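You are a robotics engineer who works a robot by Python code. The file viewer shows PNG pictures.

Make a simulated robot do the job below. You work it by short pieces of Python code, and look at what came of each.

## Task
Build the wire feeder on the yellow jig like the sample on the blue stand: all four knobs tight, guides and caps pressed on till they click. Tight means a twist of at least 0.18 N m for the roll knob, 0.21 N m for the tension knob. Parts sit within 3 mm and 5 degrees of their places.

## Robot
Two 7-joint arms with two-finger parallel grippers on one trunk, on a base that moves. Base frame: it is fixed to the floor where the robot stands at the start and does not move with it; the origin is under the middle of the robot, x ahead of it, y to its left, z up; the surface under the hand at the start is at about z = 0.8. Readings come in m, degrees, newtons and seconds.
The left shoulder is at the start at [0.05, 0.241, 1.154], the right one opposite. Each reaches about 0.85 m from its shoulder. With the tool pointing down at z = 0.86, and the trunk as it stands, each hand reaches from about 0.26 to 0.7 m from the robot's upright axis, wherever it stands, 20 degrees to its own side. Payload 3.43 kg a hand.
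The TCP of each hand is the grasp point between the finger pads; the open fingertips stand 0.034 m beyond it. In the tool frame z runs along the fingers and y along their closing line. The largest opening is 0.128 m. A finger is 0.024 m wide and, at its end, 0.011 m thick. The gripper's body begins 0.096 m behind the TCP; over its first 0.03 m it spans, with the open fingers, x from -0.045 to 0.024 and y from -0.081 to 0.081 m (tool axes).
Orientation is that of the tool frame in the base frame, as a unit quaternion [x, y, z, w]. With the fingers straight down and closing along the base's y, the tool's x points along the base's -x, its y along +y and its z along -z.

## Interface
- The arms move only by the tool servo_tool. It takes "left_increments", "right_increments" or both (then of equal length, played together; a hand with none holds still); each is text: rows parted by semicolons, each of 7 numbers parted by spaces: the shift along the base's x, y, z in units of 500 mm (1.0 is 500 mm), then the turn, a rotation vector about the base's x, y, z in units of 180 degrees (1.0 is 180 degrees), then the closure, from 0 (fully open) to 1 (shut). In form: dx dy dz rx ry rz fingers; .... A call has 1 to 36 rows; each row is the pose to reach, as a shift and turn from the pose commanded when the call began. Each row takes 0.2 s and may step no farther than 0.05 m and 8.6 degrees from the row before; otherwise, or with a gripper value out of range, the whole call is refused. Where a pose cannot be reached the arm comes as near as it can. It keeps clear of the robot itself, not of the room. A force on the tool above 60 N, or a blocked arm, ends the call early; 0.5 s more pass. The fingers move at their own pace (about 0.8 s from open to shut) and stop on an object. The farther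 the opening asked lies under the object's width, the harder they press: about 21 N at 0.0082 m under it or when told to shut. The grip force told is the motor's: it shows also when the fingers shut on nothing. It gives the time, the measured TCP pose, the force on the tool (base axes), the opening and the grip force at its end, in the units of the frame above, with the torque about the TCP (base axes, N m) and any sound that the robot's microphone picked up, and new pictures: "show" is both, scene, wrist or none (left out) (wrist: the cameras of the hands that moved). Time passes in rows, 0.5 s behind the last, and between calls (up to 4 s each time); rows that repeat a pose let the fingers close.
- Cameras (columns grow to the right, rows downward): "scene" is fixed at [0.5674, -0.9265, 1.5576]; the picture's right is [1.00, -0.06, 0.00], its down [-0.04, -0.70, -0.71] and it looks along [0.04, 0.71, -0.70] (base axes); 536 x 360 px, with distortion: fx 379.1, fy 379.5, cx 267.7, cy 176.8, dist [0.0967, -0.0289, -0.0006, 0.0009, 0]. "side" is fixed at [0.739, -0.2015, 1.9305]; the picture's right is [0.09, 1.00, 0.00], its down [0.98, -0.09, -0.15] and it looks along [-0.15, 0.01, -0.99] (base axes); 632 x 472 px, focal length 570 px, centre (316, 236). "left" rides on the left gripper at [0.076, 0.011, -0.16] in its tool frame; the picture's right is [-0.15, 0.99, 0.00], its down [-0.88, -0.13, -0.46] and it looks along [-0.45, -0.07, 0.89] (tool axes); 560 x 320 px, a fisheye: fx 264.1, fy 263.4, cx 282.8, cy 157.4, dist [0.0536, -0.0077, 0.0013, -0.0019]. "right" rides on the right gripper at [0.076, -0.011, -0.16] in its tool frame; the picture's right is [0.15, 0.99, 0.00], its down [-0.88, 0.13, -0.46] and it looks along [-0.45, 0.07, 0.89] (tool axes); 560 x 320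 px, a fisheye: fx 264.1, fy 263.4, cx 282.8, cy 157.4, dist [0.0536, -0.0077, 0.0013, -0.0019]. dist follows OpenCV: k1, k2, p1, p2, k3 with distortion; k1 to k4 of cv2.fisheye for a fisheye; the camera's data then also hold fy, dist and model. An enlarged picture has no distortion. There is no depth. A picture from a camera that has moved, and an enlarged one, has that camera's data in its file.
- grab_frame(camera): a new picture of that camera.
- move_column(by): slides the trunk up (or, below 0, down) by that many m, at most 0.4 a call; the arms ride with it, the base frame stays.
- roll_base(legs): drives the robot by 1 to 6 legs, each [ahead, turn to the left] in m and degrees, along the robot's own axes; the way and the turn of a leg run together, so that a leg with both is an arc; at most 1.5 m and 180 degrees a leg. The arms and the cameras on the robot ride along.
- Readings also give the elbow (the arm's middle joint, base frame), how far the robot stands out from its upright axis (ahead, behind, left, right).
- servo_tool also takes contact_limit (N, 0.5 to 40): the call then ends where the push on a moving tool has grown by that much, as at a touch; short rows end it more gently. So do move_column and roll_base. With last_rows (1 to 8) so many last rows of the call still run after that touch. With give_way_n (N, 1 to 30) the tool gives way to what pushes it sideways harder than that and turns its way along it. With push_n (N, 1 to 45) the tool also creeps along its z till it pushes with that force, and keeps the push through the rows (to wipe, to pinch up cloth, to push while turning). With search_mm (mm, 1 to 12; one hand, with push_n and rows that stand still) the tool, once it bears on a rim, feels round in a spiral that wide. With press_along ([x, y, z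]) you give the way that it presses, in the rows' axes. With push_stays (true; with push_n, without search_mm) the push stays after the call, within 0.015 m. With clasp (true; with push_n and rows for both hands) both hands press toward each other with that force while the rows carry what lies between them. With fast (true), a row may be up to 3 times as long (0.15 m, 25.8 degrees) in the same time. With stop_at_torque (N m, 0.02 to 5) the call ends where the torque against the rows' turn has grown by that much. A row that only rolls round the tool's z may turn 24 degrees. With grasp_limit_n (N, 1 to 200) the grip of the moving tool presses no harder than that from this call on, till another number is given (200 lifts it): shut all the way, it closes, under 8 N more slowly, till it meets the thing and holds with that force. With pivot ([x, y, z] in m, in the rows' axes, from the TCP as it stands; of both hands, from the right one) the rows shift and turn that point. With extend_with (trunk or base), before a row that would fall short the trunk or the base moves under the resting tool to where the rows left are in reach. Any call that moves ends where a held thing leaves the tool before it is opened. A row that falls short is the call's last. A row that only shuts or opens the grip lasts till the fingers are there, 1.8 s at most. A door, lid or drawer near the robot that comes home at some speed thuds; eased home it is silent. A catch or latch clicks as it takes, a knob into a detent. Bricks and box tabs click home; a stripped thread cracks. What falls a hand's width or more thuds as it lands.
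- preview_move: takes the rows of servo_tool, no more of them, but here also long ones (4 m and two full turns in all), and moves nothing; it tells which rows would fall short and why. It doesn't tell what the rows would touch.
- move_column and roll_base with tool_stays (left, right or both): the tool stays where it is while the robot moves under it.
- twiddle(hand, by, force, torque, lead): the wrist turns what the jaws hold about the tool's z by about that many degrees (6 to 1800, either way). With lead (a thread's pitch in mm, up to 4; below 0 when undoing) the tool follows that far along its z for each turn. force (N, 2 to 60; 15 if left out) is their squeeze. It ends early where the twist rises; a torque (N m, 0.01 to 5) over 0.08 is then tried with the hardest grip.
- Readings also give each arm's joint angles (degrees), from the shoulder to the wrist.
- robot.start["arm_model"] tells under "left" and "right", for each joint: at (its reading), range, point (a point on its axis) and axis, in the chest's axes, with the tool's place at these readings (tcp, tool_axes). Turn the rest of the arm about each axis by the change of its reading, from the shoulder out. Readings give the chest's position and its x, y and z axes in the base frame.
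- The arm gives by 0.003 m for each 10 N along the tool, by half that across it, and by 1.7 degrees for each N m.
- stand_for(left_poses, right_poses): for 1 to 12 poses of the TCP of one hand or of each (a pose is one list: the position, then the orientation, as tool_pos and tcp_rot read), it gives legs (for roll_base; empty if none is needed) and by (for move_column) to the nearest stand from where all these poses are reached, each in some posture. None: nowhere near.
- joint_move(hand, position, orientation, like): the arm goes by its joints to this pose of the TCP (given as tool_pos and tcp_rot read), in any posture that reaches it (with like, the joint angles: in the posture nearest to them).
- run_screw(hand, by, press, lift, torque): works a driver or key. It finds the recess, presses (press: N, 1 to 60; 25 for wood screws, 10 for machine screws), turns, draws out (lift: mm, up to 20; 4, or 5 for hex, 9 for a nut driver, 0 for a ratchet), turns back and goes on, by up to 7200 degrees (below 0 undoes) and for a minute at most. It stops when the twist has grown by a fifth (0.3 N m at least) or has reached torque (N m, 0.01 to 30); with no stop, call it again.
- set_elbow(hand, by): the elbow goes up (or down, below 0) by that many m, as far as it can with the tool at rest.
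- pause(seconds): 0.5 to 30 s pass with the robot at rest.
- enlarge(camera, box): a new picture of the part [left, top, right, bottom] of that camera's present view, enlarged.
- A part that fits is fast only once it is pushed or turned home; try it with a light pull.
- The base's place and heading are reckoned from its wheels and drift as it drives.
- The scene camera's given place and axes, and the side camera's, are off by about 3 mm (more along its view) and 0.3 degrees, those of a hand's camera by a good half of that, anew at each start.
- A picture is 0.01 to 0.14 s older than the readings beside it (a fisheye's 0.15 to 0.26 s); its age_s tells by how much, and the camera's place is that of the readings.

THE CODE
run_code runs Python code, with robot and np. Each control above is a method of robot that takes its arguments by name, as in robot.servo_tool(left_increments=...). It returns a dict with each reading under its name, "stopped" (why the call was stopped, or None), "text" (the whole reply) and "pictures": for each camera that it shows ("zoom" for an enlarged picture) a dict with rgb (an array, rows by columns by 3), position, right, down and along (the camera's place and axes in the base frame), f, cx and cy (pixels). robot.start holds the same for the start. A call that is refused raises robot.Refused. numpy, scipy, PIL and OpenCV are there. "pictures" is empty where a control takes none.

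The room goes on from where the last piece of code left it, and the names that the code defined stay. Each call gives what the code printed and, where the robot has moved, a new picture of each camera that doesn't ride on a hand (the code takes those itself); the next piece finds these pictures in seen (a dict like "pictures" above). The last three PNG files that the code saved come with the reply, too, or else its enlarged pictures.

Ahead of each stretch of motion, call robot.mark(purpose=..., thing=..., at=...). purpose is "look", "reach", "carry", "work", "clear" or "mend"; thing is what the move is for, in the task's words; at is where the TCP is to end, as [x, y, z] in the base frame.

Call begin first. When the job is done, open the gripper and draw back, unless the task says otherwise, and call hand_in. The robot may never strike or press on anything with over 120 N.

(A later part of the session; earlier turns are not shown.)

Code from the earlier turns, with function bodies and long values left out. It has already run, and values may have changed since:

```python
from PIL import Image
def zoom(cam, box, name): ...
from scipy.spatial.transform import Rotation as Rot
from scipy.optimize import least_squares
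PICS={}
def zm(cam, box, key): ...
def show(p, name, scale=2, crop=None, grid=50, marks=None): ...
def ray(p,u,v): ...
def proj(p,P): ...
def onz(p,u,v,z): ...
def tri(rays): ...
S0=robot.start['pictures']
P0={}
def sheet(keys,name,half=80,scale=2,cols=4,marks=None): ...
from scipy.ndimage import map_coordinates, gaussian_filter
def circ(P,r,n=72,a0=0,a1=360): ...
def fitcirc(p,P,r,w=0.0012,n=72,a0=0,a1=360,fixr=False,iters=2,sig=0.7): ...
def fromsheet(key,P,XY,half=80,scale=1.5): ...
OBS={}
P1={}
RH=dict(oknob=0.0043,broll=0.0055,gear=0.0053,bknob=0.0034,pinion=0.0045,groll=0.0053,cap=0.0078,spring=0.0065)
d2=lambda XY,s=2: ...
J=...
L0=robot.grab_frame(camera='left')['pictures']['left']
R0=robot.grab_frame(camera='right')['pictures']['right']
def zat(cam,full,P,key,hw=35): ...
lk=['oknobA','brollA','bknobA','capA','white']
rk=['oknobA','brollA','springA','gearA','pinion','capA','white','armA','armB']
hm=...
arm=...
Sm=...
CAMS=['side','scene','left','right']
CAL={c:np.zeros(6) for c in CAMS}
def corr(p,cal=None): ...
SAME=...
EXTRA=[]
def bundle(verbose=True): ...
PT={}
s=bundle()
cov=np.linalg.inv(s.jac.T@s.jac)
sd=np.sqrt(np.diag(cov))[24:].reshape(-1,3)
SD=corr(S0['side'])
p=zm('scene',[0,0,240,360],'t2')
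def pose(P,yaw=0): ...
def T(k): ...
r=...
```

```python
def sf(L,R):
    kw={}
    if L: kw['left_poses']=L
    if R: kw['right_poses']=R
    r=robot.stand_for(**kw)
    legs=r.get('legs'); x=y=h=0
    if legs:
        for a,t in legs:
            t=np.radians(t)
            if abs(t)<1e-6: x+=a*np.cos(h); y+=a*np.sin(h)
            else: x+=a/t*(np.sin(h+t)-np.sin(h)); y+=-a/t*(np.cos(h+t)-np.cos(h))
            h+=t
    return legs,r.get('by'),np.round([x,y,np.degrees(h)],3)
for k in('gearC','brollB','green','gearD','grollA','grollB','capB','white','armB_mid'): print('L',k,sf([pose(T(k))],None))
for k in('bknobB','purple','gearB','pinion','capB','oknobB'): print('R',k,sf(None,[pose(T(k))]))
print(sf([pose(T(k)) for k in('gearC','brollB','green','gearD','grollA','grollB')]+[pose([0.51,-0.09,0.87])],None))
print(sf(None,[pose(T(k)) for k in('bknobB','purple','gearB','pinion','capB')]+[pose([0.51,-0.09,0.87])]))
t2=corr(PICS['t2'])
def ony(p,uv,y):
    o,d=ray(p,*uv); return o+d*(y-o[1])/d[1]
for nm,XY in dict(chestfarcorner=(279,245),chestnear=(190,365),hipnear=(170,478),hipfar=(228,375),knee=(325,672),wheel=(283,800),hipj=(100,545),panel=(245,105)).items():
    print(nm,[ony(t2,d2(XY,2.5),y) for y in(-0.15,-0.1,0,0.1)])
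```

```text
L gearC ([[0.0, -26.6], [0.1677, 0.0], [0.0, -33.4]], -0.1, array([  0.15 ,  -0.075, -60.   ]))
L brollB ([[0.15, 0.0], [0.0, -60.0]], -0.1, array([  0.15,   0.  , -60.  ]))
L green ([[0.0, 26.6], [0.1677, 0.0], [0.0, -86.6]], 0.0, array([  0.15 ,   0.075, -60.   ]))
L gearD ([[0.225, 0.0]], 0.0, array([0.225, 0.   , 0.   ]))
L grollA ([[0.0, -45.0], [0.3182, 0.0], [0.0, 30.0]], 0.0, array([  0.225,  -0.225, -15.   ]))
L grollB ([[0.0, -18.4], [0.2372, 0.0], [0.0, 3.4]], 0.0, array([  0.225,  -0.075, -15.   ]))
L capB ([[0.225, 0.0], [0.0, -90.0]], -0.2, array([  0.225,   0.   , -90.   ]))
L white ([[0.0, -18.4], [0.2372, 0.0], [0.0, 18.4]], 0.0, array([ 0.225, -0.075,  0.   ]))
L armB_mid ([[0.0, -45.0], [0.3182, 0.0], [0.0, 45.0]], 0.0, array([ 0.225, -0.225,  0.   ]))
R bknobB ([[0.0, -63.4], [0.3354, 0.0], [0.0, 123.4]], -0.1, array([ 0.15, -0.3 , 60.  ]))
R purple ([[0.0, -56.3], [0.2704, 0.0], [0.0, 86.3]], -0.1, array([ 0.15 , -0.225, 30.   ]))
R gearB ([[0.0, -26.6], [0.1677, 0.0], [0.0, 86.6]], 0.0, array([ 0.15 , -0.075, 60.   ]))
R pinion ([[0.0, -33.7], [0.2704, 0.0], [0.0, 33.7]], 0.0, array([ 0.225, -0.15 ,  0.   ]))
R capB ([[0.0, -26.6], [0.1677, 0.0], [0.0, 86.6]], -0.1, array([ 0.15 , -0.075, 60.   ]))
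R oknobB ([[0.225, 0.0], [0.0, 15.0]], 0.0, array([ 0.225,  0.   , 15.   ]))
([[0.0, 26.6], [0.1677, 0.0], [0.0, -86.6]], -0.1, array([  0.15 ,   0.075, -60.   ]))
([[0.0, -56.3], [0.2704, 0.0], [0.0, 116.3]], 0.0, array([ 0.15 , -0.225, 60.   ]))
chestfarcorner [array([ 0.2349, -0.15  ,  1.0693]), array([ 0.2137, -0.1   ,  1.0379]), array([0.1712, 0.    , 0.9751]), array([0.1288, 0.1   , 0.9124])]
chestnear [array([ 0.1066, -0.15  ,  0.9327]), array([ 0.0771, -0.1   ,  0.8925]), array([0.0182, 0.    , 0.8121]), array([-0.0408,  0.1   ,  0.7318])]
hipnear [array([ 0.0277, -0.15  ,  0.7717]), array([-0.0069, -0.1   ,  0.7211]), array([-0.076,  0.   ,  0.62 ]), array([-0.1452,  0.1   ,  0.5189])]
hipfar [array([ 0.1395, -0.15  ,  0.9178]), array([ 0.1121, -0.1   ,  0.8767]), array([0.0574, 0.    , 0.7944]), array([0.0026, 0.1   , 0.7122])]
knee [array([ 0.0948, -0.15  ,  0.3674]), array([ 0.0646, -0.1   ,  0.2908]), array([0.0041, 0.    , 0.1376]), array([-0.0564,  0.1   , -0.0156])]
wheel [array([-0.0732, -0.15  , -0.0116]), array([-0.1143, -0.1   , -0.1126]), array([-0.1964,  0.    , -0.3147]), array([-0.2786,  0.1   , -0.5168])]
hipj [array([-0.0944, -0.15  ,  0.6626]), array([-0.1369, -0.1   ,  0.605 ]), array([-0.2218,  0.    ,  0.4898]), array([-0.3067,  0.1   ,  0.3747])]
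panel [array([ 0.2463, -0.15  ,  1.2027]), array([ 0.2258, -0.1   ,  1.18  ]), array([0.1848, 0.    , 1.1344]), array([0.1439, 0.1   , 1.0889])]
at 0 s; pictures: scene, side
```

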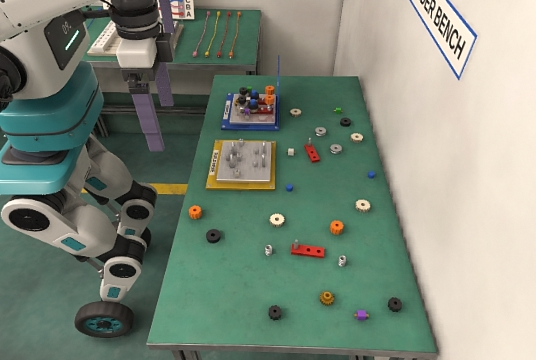

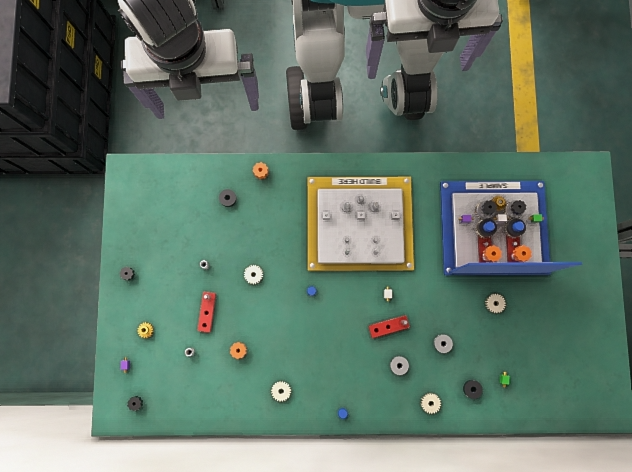

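```python
AM=robot.start['arm_model']
def rod(a,t):
    K=np.array([[0,-a[2],a[1]],[a[2],0,-a[0]],[-a[1],a[0],0]]); return np.eye(3)+np.sin(t)*K+(1-np.cos(t))*K@K
AX={h:np.array(AM[h]['axis'])/np.linalg.norm(AM[h]['axis'],axis=1)[:,None] for h in AM}
def fk(h,q):
    m=AM[h]; R=np.eye(3); t=np.zeros(3); pts=[];axs=[]
    for i in range(7):
        p=np.array(m['point'][i]); a=AX[h][i]
        pts.append(R@p+t); axs.append(R@a)
        Ri=rod(a,np.radians(q[i]-m['at'][i])); t=t+R@(p-Ri@p); R=R@Ri
    return R@np.array(m['tcp'])+t, R@np.array(m['tool_axes']).T, np.array(pts), np.array(axs)
def Rdown(yaw): return (Rot.from_euler('z',yaw,degrees=True)*Rot.from_quat([0,1,0,0])).as_matrix()
def ik(h,P,Rm,q0,it=60):
    q=np.array(q0,float); rg=np.array(AM[h]['range']); mid=rg.mean(1); hw=(rg[:,1]-rg[:,0])/2
    for k in range(it):
        p,R,pts,axs=fk(h,q); e=np.r_[P-p,0.25*Rot.from_matrix(Rm@R.T).as_rotvec()]
        J=np.r_[np.cross(axs,p-pts).T,0.25*axs.T]
        Ji=J.T@np.linalg.inv(J@J.T+1e-4*np.eye(6))
        n=-((q-mid)/hw)**7*0.15*(k<it-10)
        dq=Ji@e+(np.eye(7)-Ji@J)@n
        dq*=min(1,0.3/np.abs(dq).max()); q=np.clip(q+np.degrees(dq),rg[:,0],rg[:,1])
    p,R,pts,axs=fk(h,q)
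    return q,np.linalg.norm(np.r_[P-p,0.25*Rot.from_matrix(Rm@R.T).as_rotvec()]),pts
def tochest(st,P,yaw):
    bx,by,hd,z=st; Rz=Rot.from_euler('z',hd,degrees=True).as_matrix()
    return Rz.T@(np.array(P)-[bx,by,z]), Rz.T@Rdown(yaw)
Q0={h:np.array(AM[h]['at']) for h in AM}
def test(st,h,items):
    for nm,P,yaw in items:
        p,R=tochest(st,P,yaw); q,e,pts=ik(h,p,R,Q0[h])
        sh=np.linalg.norm(pts[5]-pts[1])
        print(h[0],nm,yaw,'err%.1f'%(e*1e3),np.round(q).astype(int),'sw%.3f'%sh,'elbow',np.round(pts[3],2),'tcp',np.round(p,2))
st=(0.22,-0.07,-16,1.154)
test(st,'left',[(k,T(k),-20) for k in('gearC','brollB','green','gearD','grollA','white')]+[('jig',[0.51,-0.065,0.87],y) for y in(-95,-50,-5,40,85)])
test(st,'right',[(k,T(k),0) for k in('pinion','gearA','armA_mid')]+[('jig',[0.50,-0.09,0.87],y) for y in(-95,-50,-5,40,85)])
st=(0.20,-0.10,22,1.154)
test(st,'right',[(k,T(k),0) for k in('bknobB','purple','gearB','capB','bknobA','brollA','oknobA')]+[('jig',[0.51,-0.12,0.89],y) for y in(-95,-50,-5,40,85,130)])
```

```text
l gearC -20 err0.0 [ 83  21 -93  39  90 -82  14] sw0.589 elbow [ 0.34  0.33 -0.04] tcp [ 0.63  0.26 -0.32]
l brollB -20 err0.0 [ 83  37 -94  57  90 -80  16] sw0.556 elbow [ 0.31  0.41 -0.03] tcp [ 0.59  0.33 -0.32]
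l green -20 err0.0 [ 83  47 -94  63  90 -80  13] sw0.540 elbow [ 0.27  0.45 -0.03] tcp [ 0.56  0.39 -0.32]
l gearD -20 err0.0 [ 83  68 -96 106  84 -78  35] sw0.397 elbow [ 0.18  0.52 -0.02] tcp [ 0.42  0.35 -0.32]
l grollA -20 err0.0 [ 85  26 -96  66  89 -80  36] sw0.534 elbow [ 0.34  0.36 -0.03] tcp [ 0.57  0.19 -0.32]
l white -20 err0.0 [  86   36 -100  102   84  -79   63] sw0.414 elbow [ 0.31  0.41 -0.02] tcp [ 0.44  0.14 -0.32]
l jig -95 err0.0 [  92   29 -103  133   83  -80   25] sw0.280 elbow [0.33 0.38 0.  ] tcp [ 0.28  0.08 -0.28]
l jig -50 err0.0 [  93   29 -104  133   84  -79   70] sw0.280 elbow [0.33 0.37 0.01] tcp [ 0.28  0.08 -0.28]
l jig -5 err0.0 [  94   29 -105  133   84  -78  115] sw0.280 elbow [0.33 0.37 0.02] tcp [ 0.28  0.08 -0.28]
l jig 40 err0.0 [  93   29 -104  133   84  -79  160] sw0.280 elbow [0.33 0.37 0.01] tcp [ 0.28  0.08 -0.28]
l jig 85 err11.3 [ 146  -13 -147  133  147  -14  166] sw0.280 elbow [0.23 0.16 0.24] tcp [ 0.28  0.08 -0.28]
r pinion 0 err137.7 [ -66  147   42   59  -54   63 -172] sw0.550 elbow [ 0.3 -0.4  0.1] tcp [ 0.6  -0.31 -0.32]
r gearA 0 err91.6 [ -66  147   51  100  -76   57 -130] sw0.423 elbow [ 0.3 -0.4  0.1] tcp [ 0.46 -0.12 -0.32]
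r armA_mid 0 err103.1 [ -66  147   45   79  -64   58 -156] sw0.497 elbow [ 0.3 -0.4  0.1] tcp [ 0.55 -0.2  -0.32]
r jig -95 err234.8 [-66 147  71 123 -87  65  16] sw0.326 elbow [ 0.3  -0.39  0.1 ] tcp [ 0.27  0.06 -0.28]
r jig -50 err234.8 [-66 147  71 123 -87  65 -29] sw0.326 elbow [ 0.3  -0.39  0.1 ] tcp [ 0.27  0.06 -0.28]
r jig -5 err234.8 [-66 147  71 123 -87  65 -74] sw0.326 elbow [ 0.3  -0.39  0.1 ] tcp [ 0.27  0.06 -0.28]
r jig 40 err234.8 [ -66  147   71  123  -87   65 -119] sw0.326 elbow [ 0.3  -0.39  0.1 ] tcp [ 0.27  0.06 -0.28]
r jig 85 err234.8 [ -66  147   71  123  -87   65 -164] sw0.326 elbow [ 0.3  -0.39  0.1 ] tcp [ 0.27  0.06 -0.28]
r bknobB 0 err93.0 [ -66  115   34   47  -54   68 -172] sw0.575 elbow [ 0.19 -0.52  0.04] tcp [ 0.43 -0.66 -0.32]
r purple 0 err12.1 [  17   84  -25   71  -93   81 -172] sw0.520 elbow [ 0.08 -0.55 -0.03] tcp [ 0.36 -0.65 -0.32]
r gearB 0 err12.5 [ -66  141   27   70  -51   55 -150] sw0.521 elbow [ 0.28 -0.43  0.08] tcp [ 0.54 -0.41 -0.32]
r capB 0 err158.7 [ -66  147   35   49  -44   63 -150] sw0.571 elbow [ 0.3  -0.4   0.09] tcp [ 0.63 -0.32 -0.32]
r bknobA 0 err0.0 [ -54   52   60  112 -110   97 -170] sw0.376 elbow [-0.09 -0.5  -0.11] tcp [ 0.2  -0.58 -0.32]
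r brollA 0 err97.6 [ -58   43   39  144 -124  102 -130] sw0.227 elbow [-0.13 -0.46 -0.13] tcp [ 0.15 -0.34 -0.32]
r oknobA 0 err202.0 [ -58   64   15  144 -137   98  -96] sw0.227 elbow [-0.05 -0.52 -0.09] tcp [ 0.13 -0.25 -0.32]
r jig -95 err1.5 [-61 147  54 138 -86  60  34] sw0.255 elbow [ 0.29 -0.4   0.12] tcp [ 0.28 -0.13 -0.26]
r jig -50 err1.5 [-61 147  54 138 -86  60 -11] sw0.255 elbow [ 0.29 -0.4   0.12] tcp [ 0.28 -0.13 -0.26]
r jig -5 err1.5 [-61 147  54 138 -86  60 -56] sw0.255 elbow [ 0.29 -0.4   0.12] tcp [ 0.28 -0.13 -0.26]
r jig 40 err1.5 [ -61  147   54  138  -86   60 -101] sw0.255 elbow [ 0.29 -0.4   0.12] tcp [ 0.28 -0.13 -0.26]
r jig 85 err1.3 [ -61  147   54  138  -86   60 -146] sw0.255 elbow [ 0.29 -0.4   0.12] tcp [ 0.28 -0.13 -0.26]
r jig 130 err82.5 [ -64  145   58  138  -88   64 -172] sw0.255 elbow [ 0.29 -0.4   0.1 ] tcp [ 0.28 -0.13 -0.26]
at 0 s; pictures: none, as the robot has not moved
```

```python
p=zm('side',[430,235,600,320],'t3'); show(p,'z1.png',2)
p=zm('scene',[235,45,325,140],'t4'); show(p,'z2.png',2)
p=zm('scene',[60,0,230,160],'t5'); show(p,'z3.png',2.5,marks=[proj(corr(p),R0['position'])+np.array([a,b]) for a in(-1,0,1) for b in(-1,0,1)])
print(proj(corr(p),R0['position']), proj(corr(p),robot.start['right_tool_pos']))
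```

```text
[133.3967  55.1505] [297.4012 244.3474]
at 0 s; pictures: z1.png, z2.png, z3.png
```

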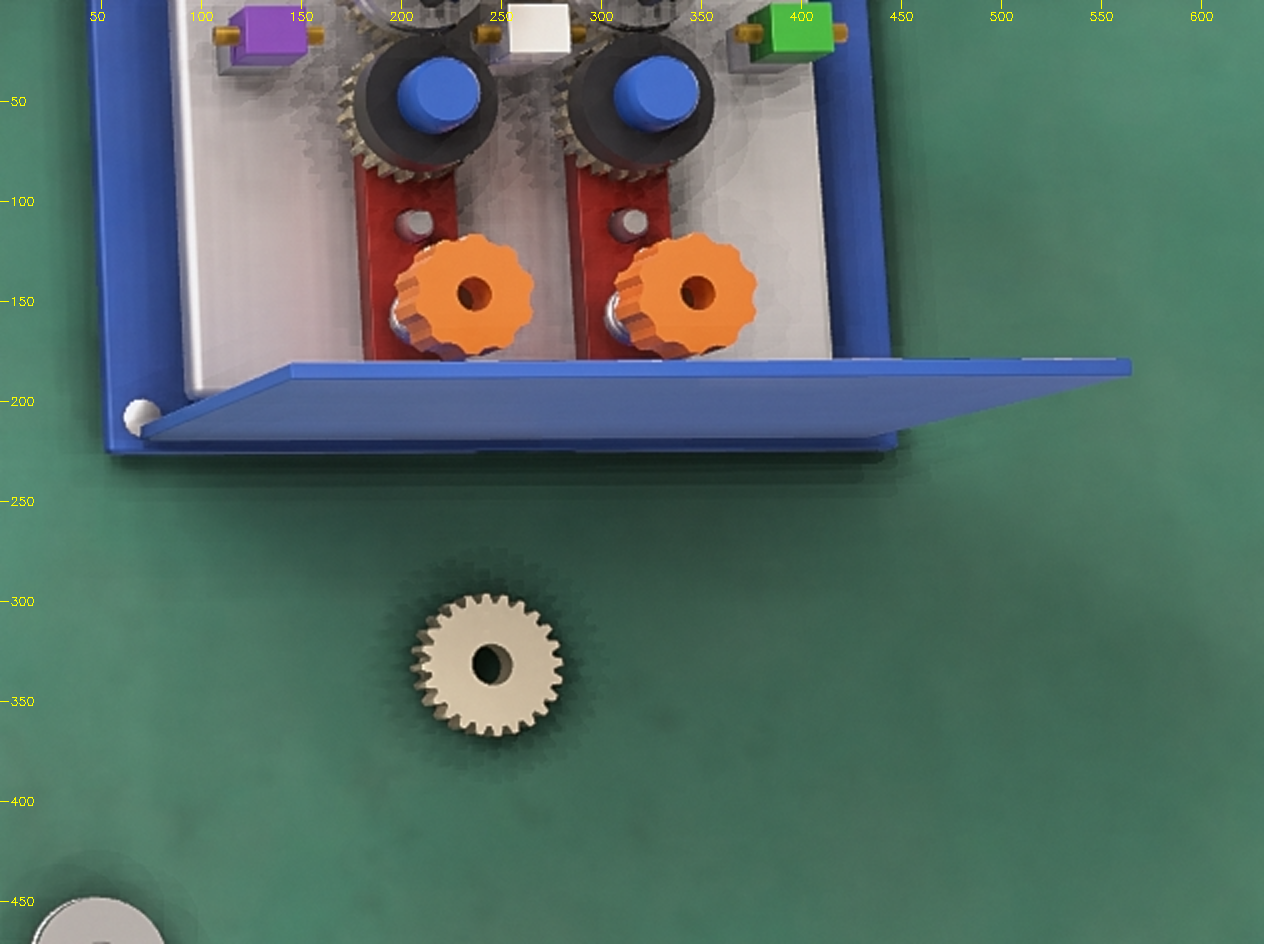

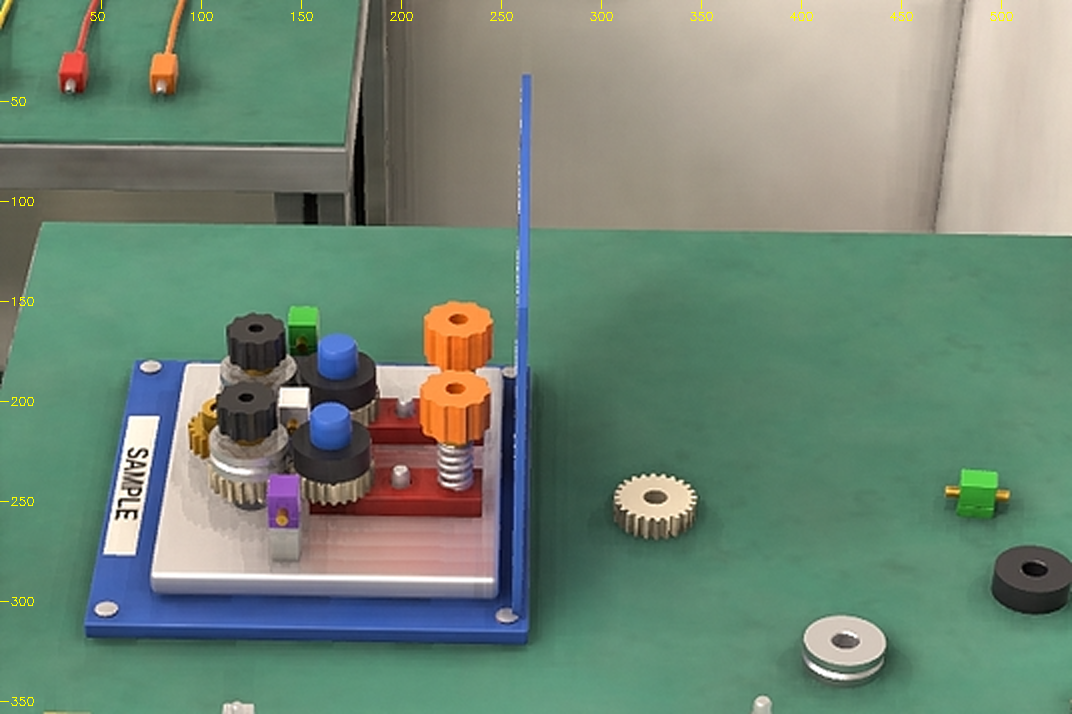

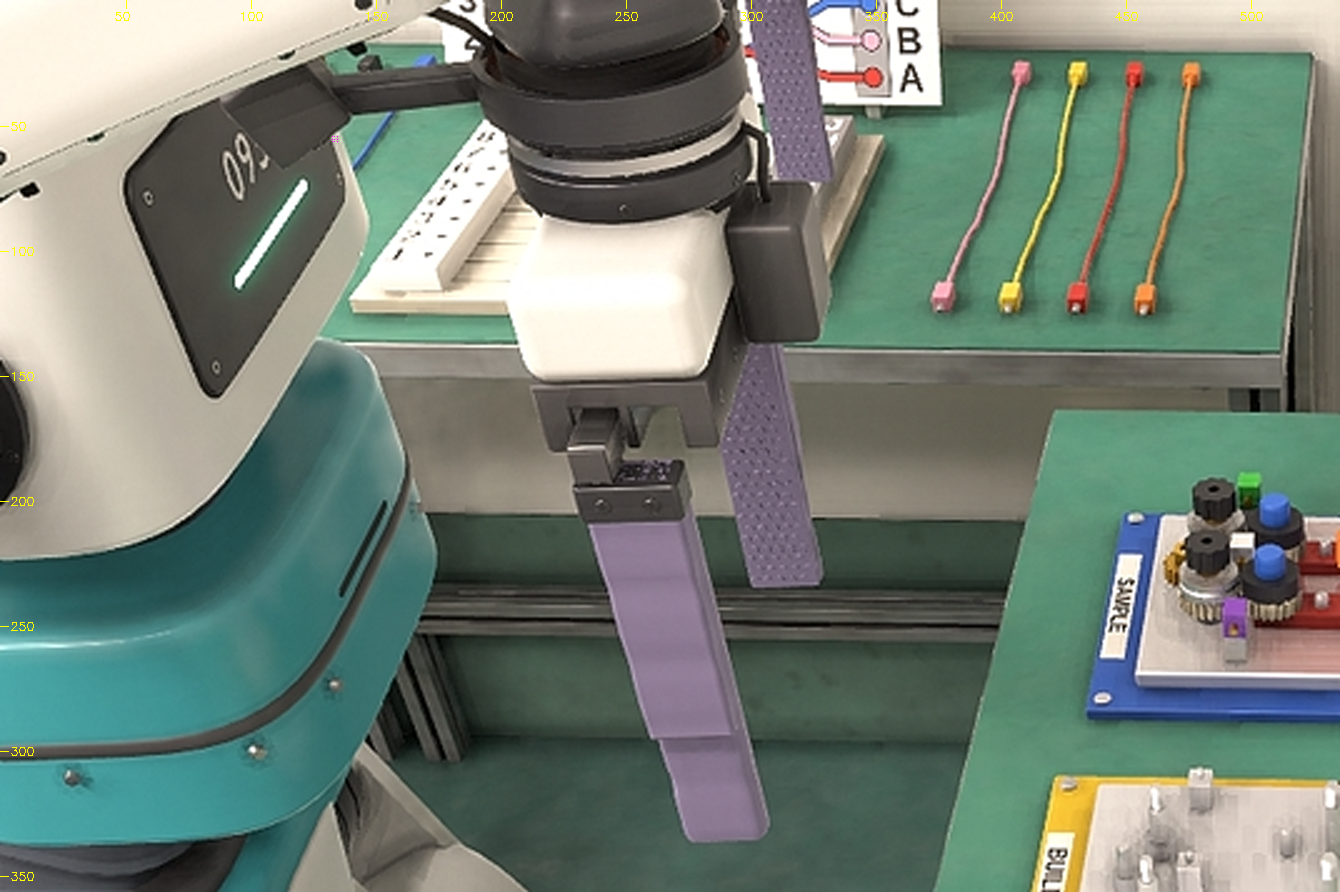

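```python
t3=corr(PICS['t3']);t4=corr(PICS['t4'])
signL=tri([ray(t3,*d2((1131,367))),ray(t4,*d2((527,76)))]); signR=tri([ray(t3,*d2((291,371))),ray(t4,*d2((522,308)))]); print(signL,signR)
# jig frame
nom=dict(motor=(-0.0328,0),shaftR=(-0.018,-0.028),shaftL=(-0.018,0.028),pinP=(0,-0.068),pinW=(0,0),pinG=(0,0.068),pivotR=(0.048,-0.028),pivotL=(0.048,0.028),studR=(0.072,-0.028),studL=(0.072,0.028))
def rz(a): a=np.radians(a); return np.array([[np.cos(a),-np.sin(a),0],[np.sin(a),np.cos(a),0],[0,0,1]])
s=least_squares(lambda x:np.concatenate([(rz(x[2])[:2,:2]@nom[k]+x[:2]-PT[k][:2]) for k in nom])*1e3,[0.53,-0.094,-5])
JIG=s.x; print(JIG, np.round(s.fun,2))
for k in nom: print(k, np.round((rz(-JIG[2])@(PT[k]-[JIG[0],JIG[1],0]))*1e3,2))
def JW(u,v,z,J=None):
    J=JIG if J is None else J
    return rz(J[2])@[u,v,z]+[J[0],J[1],0]
def jigmarks(p):
    m=[]
    for k in('shaftR','shaftL'):
        for z,r in((0.8203,0.009),(0.8303,0.009),(0.8303,0.005),(0.852,0.005),(0.8636,0.0023)): m+=list(proj(p,circ(JW(*nom[k],z),r,40)))
    for k in('studR','studL'):
        for z,r in((0.8203,0.004),(0.854,0.004),(0.8667,0.003)): m+=list(proj(p,circ(JW(*nom[k],z),r,30)))
    for k in('pivotR','pivotL'):
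        for z,r in((0.8203,0.004),(0.8368,0.003)): m+=list(proj(p,circ(JW(*nom[k],z),r,30)))
    for z,r in((0.8203,0.007),(0.8303,0.007),(0.8303,0.004),(0.8471,0.003)): m+=list(proj(p,circ(JW(*nom['motor'],z),r,30)))
    for k in('pinP','pinW','pinG'):
        m+=list(proj(p,circ(JW(*nom[k],0.8423),0.0018,20)))
        for z in(0.8203,0.838):
            for t in np.linspace(-1,1,12):
                for a,b in((t,1),(t,-1),(1,t),(-1,t)): m.append(proj(p,JW(nom[k][0]+a*0.006,nom[k][1]+b*0.007,z)))
    return m
p=corr(PICS['sc_jig']); show(p,'z1.png',3,crop=(100,10,440,320),marks=jigmarks(p))
p=corr(PICS['l0_jig']); show(p,'z2.png',2.5,crop=(50,100,530,500),marks=jigmarks(p))
# outer radii of the loose parts, seen from above
def radial(p,C,rs,n=360):
    t=np.radians(np.arange(n)*360/n)
    pts=np.array([[C[0]+r*np.cos(a),C[1]+r*np.sin(a),C[2]] for r in rs for a in t])
    uv=proj(p,pts); im=p['rgb'].astype(float)
    return np.stack([map_coordinates(im[:,:,c],[uv[:,1],uv[:,0]],order=1) for c in range(3)],-1).reshape(len(rs),n,3)
rs=np.arange(0.002,0.0215,0.0001); rows=[]
for k in('gearA','gearB','grollA','brollA','oknobB','bknobB','pinion'):
    C=PT[k].copy()
    if k=='pinion': C[2]=0.8103
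    im=radial(corr(PICS['sd_'+k]),C,rs).astype(np.uint8).copy()
    for r in(5,10,15,20): im[int(round((r-2)*10)),::6]=(255,0,255)
    rows.append(im)
rows.append(np.zeros_like(rows[0]))
Image.fromarray(np.vstack([np.hstack(rows[i:i+2]) for i in range(0,8,2)])).resize((1080,1170)).save('z3.png')
```

```text
(array([0.6712, 0.2611, 0.9589]), [1.473734864559069e-05, 1.4737348645538546e-05]) (array([0.6542, 0.0688, 0.9589]), [0.0003501868644182696, 0.00035018686441852184])
[ 0.5303 -0.0942 -4.8909] [-0.09  0.07 -0.18 -0.16 -0.16  0.06 -0.09 -0.21 -0.12 -0.01 -0.01  0.26  0.1   0.    0.13 -0.01  0.2  -0.08  0.21  0.08]
motor [-32.71  -0.06 847.07]
shaftR [-17.84 -27.83 863.6 ]
shaftL [-17.83  27.95 863.62]
pinP [  0.08 -67.78 842.16]
pinW [  0.12   0.02 842.27]
pinG [  0.03  67.74 842.27]
pivotR [ 47.9  -28.01 836.79]
pivotL [ 47.86  28.   836.74]
studR [ 71.8  -27.94 866.69]
studL [ 71.79  27.9  866.71]
at 0 s; pictures: z1.png, z2.png, z3.png
```

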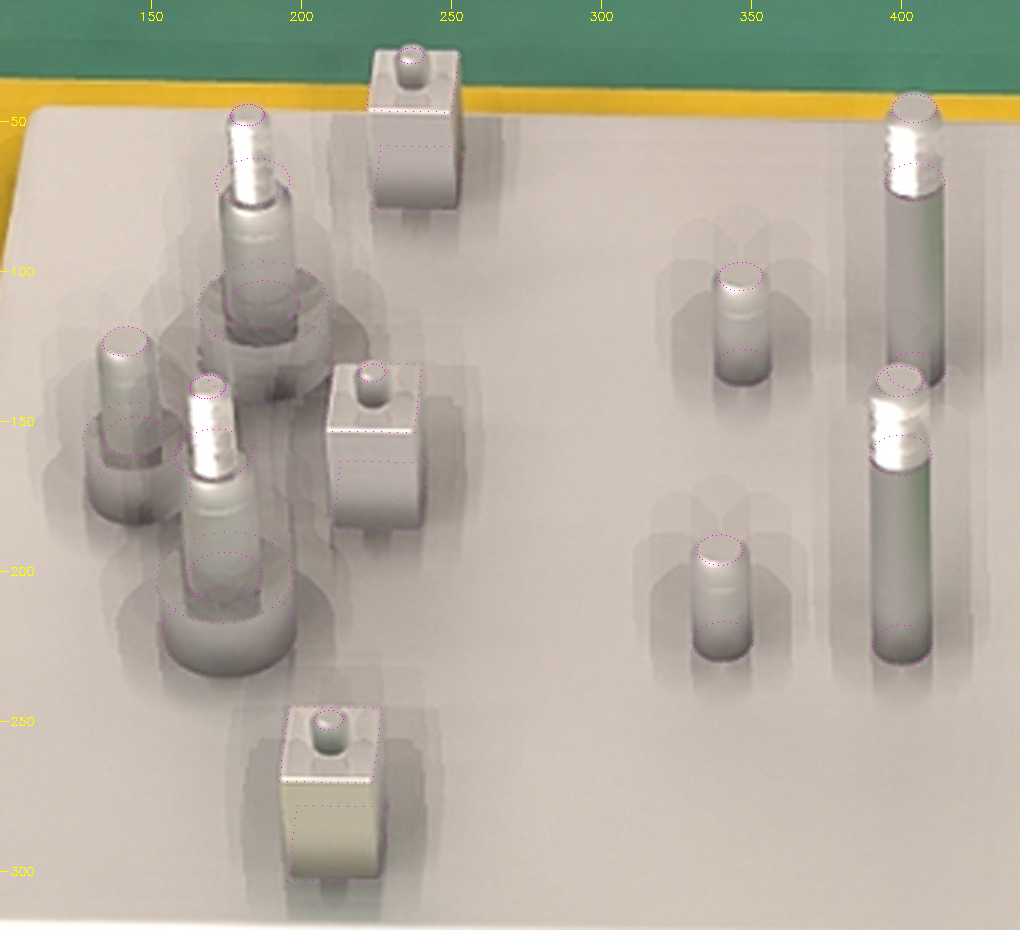

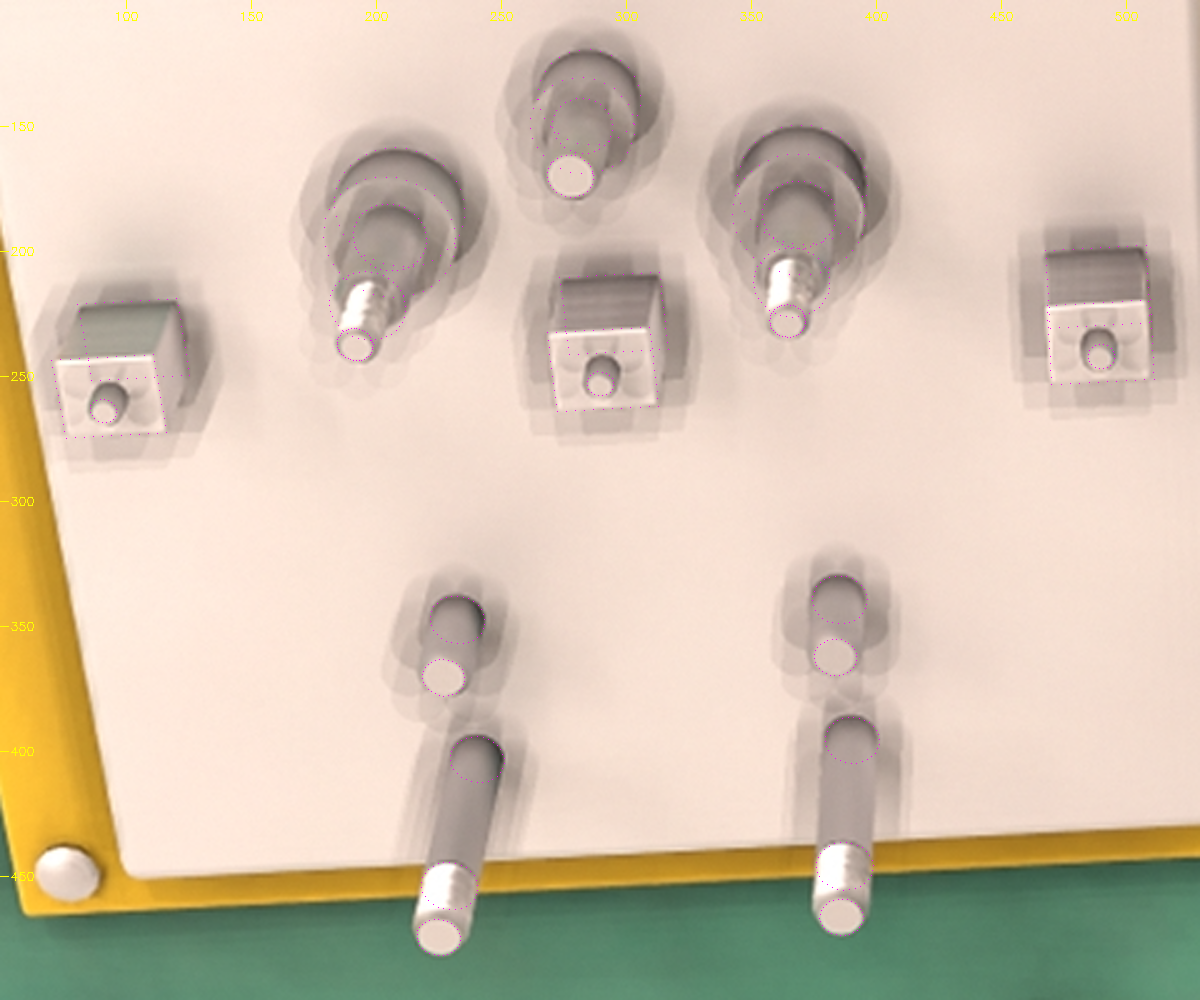

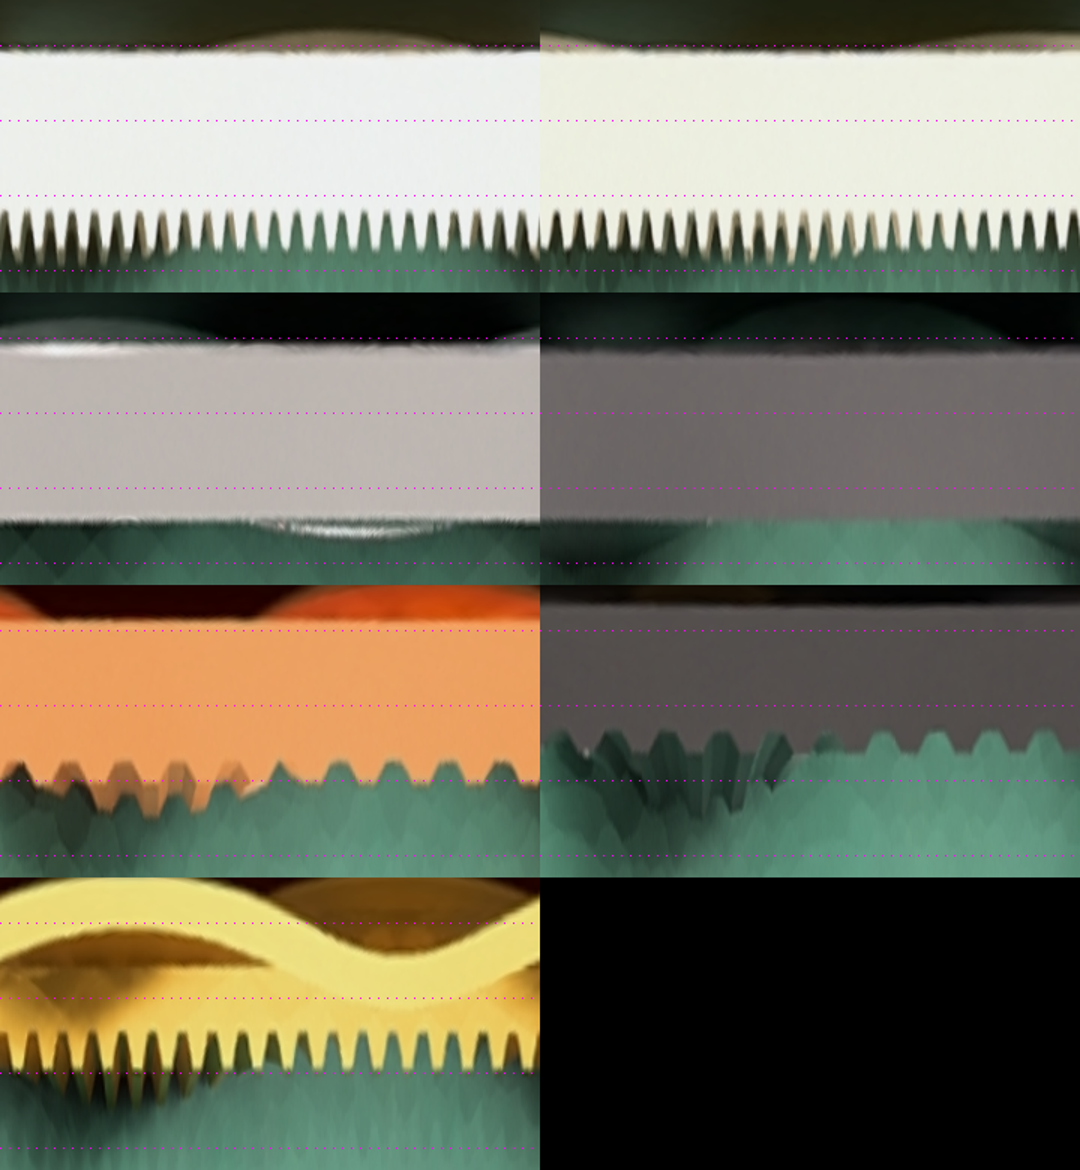

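```python
Q0['right']=np.array([88,50,-92,90,-90,80,-60.])
st=(0.19,-0.185,35,1.154)
test(st,'right',[(k,T(k),y) for k,y in(('pinion',-95),('gearA',-95),('gearB',-95),('white',-5),('grollA',-95),('grollB',-95),('bknobA',-50),('bknobB',-50),('armA_mid',-12),('armB_mid',-80),('springA',-50),('springB',-50),('oknobB',-50),('purple',-5),('capB',-5))]
 +[(k,JW(*nom[k],0.89),y) for k,y in(('motor',-95),('shaftR',-95),('shaftL',-95),('pinP',-95),('pivotR',-5),('studR',-5))])
p=zm('left',[20,20,260,200],'t1'); show(p,'z1.png',1.5)
p=zm('left',[300,0,540,200],'t2'); show(p,'z2.png',1.5)
p=zm('right',[300,0,560,160],'t3'); show(p,'z3.png',1.5)
```

```text
r pinion -95 err0.0 [ 70 112 -93 107 -89  67 -56] sw0.395 elbow [-0.04 -0.54  0.03] tcp [ 0.23 -0.58 -0.32]
r gearA -95 err0.0 [  71   91  -91  135 -104   76   -4] sw0.270 elbow [ 0.07 -0.55 -0.01] tcp [ 0.28 -0.36 -0.32]
r gearB -95 err0.0 [ 81  65 -92  80 -92  79 -35] sw0.495 elbow [ 0.2  -0.51 -0.02] tcp [ 0.49 -0.46 -0.32]
r white -5 err0.0 [ 85  38 -97  95 -95  80 -83] sw0.443 elbow [ 0.31 -0.42 -0.03] tcp [ 0.48 -0.18 -0.32]
r grollA -95 err0.0 [ 84  29 -95  58 -90  81 -21] sw0.554 elbow [ 0.33 -0.38 -0.03] tcp [ 0.6  -0.25 -0.32]
r grollB -95 err0.0 [ 83  13 -94  43 -90  81 -20] sw0.583 elbow [ 0.35 -0.29 -0.04] tcp [ 0.62 -0.16 -0.32]
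r bknobA -50 err0.0 [  62  132  -98  124  -90   56 -104] sw0.320 elbow [-0.12 -0.48  0.09] tcp [ 0.12 -0.54 -0.32]
r bknobB -50 err0.0 [  73   91  -90   69  -84   75 -117] sw0.526 elbow [ 0.07 -0.55 -0.  ] tcp [ 0.33 -0.68 -0.32]
r armA_mid -12 err0.0 [  70  102  -89  121  -96   71 -114] sw0.336 elbow [ 0.01 -0.55  0.02] tcp [ 0.28 -0.47 -0.32]
r armB_mid -80 err0.0 [ 84  38 -96  82 -93  80 -20] sw0.486 elbow [ 0.31 -0.41 -0.03] tcp [ 0.53 -0.22 -0.32]
r springA -50 err0.0 [  66  113  -92  140 -104   67  -66] sw0.248 elbow [-0.04 -0.53  0.04] tcp [ 0.2  -0.42 -0.32]
r springB -50 err0.0 [ 72  97 -89 103 -92  73 -89] sw0.412 elbow [ 0.03 -0.55  0.01] tcp [ 0.32 -0.54 -0.32]
r oknobB -50 err0.0 [ 76  85 -90 104 -95  77 -75] sw0.406 elbow [ 0.1  -0.55 -0.01] tcp [ 0.38 -0.47 -0.32]
r purple -5 err0.0 [  73  105  -93   88  -85   71 -158] sw0.468 elbow [-0.01 -0.55  0.02] tcp [ 0.26 -0.65 -0.32]
r capB -5 err0.0 [  83   39  -93   49  -89   81 -130] sw0.572 elbow [ 0.3  -0.42 -0.03] tcp [ 0.6  -0.39 -0.32]
r motor -95 err0.0 [  94   34 -100  130  -93   82   46] sw0.294 elbow [ 0.32 -0.4   0.02] tcp [ 0.31 -0.1  -0.26]
r shaftR -95 err0.0 [  93   41 -100  134  -94   83   43] sw0.274 elbow [ 0.3  -0.43  0.01] tcp [ 0.3  -0.13 -0.26]
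r shaftL -95 err0.0 [  94   31 -100  123  -91   82   42] sw0.325 elbow [ 0.32 -0.39  0.02] tcp [ 0.33 -0.09 -0.26]
r pinP -95 err0.0 [ 92  51 -99 140 -95  84  38] sw0.248 elbow [ 0.26 -0.47  0.  ] tcp [ 0.29 -0.17 -0.26]
r pivotR -5 err0.0 [ 93  49 -99 127 -93  84 -62] sw0.309 elbow [ 0.27 -0.46  0.01] tcp [ 0.35 -0.17 -0.26]
r studR -5 err0.0 [ 92  51 -98 124 -92  84 -67] sw0.324 elbow [ 0.26 -0.47  0.01] tcp [ 0.37 -0.19 -0.26]
at 0 s; pictures: z1.png, z2.png, z3.png
```

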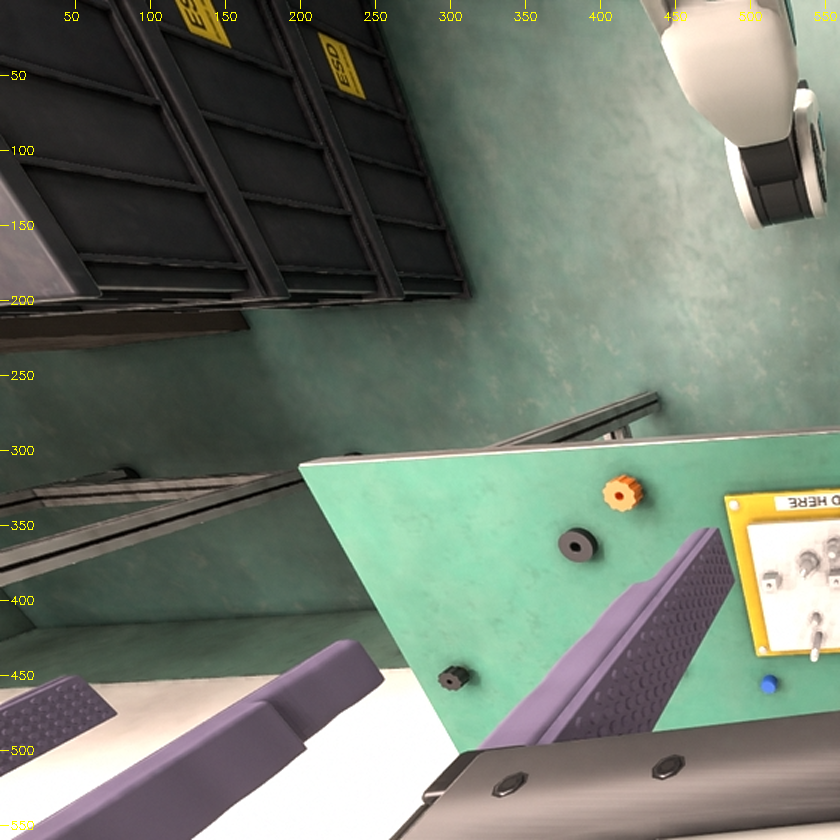

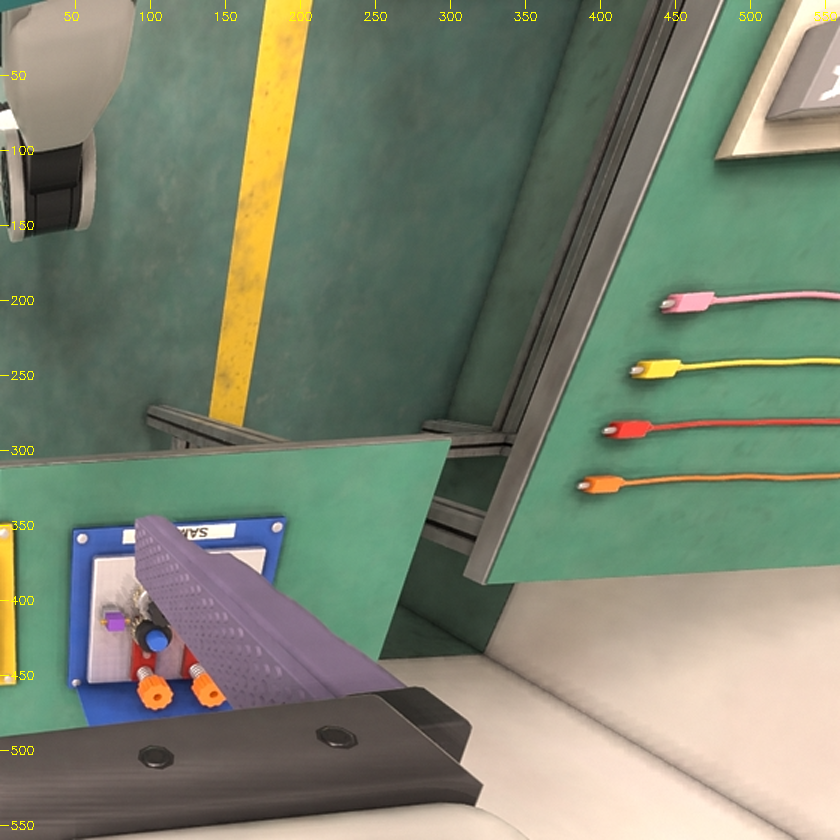

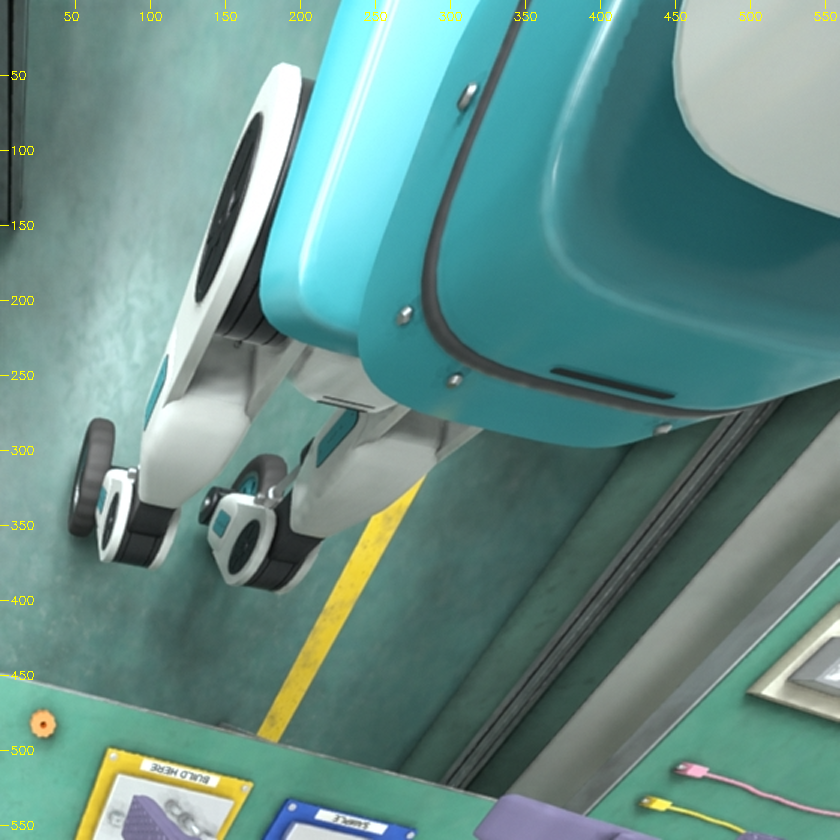

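```python
LAST={'r':robot.start}
def rep(r,h=None):
    LAST['r']=r
    for hh in ([h] if h else ['left','right']):
        Rm=Rot.from_quat(r[hh+'_tcp_rot']).as_matrix(); yaw=np.degrees(np.arctan2(-Rm[1,0],-Rm[0,0]))
        print(f"{hh[0]} t={r['clock']:.1f} pos",np.round(r[hh+'_tool_pos'],4),f"yaw {yaw:.1f} tilt",np.round(np.degrees(Rm[:2,2]),2),'F',r[hh+'_contact_force'],'M',r[hh+'_moment'],'open',r[hh+'_opening'],'grip',r[hh+'_finger_force'],'q',np.round(r[hh+'_joint angles']).astype(int))
    if r.get('stopped'): print('  STOPPED:',r['stopped'])
    known=('clock','left_','right_','trunk travel','robot x','stands out','chest ')
    for ln in r['text'].splitlines():
        if ln.strip() and not ln.startswith(known): print('  |',ln)
    return r
robot.mark(purpose='reach',thing='brass pinion',at=[0.7126,-0.5315,0.845])
r=rep(robot.roll_base(legs=[[0,-44.0],[0.264,0],[0,79.0]]))
print(r['robot x, y, heading'],r['chest position'],r['stands out'])
```

```text
l t=7.5 pos [0.5074 0.0191 1.1658] yaw 34.9 tilt [-0.03  0.11] F [0.1, 0.4, -0.7] M [0.0, 0.0, 0.01] open 0.1279 grip 0.0 q [ 125    9  -86   84  124 -102   80]
r t=7.5 pos [ 0.714  -0.2238  1.1583] yaw 34.8 tilt [-0.03  0.11] F [0.0, 0.5, -0.6] M [0.03, -0.02, -0.01] open 0.128 grip 0.0 q [ -25  128   47   96  -54  100 -147]
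[0.1934, -0.1842, 34.7] [0.1928, -0.181, 1.1549] [0.45, 0.28, 0.324, 0.551]
at 7 s; pictures: scene, side
```

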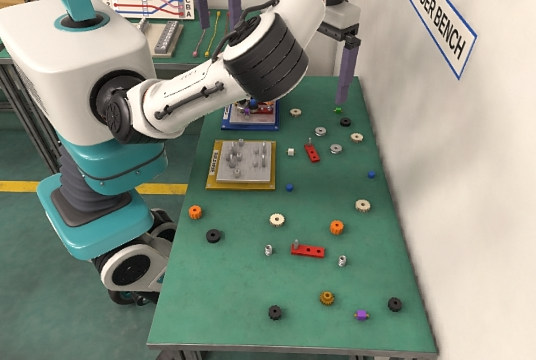

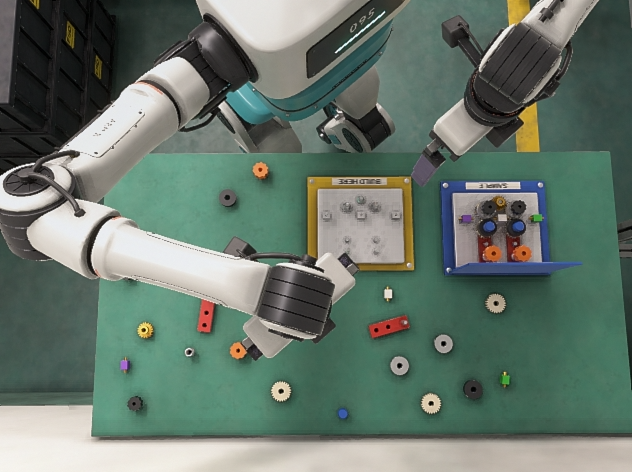

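```python
L1=robot.grab_frame(camera='left')['pictures']['left']; R1=robot.grab_frame(camera='right')['pictures']['right']
L1['cam']='left';R1['cam']='right'
Image.fromarray(np.vstack([L1['rgb'],R1['rgb']])).save('z1.png')
rk=['oknobA','brollA','gearA','capA','oknobB','armA_mid','armA_end','springB','motor','shaftR','studR','studL','pinG','armB_mid','pinion']
lk=['oknobA','brollA','motor','studR','studL','pinG','s_bknobR','s_bknobL','s_oknobR','s_pinion']
for k in rk: zat('right',R1,PT[k],'r1_'+k)
for k in lk: zat('left',L1,PT[k],'l1_'+k)
def sheet2(items,name,half=80,scale=1.5,cols=5):
    sheet(items,name,half,scale,cols,marks={k:[proj(corr(PICS[k]),P)+np.array([a,b])*0.67 for a in(-1,0,1) for b in(-1,0,1)] for k,P in items})
sheet2([('r1_'+k,PT[k]) for k in rk],'z2.png'); sheet2([('l1_'+k,PT[k]) for k in lk],'z3.png')
```

```text
at 7 s; pictures: z1.png, z2.png, z3.png
```

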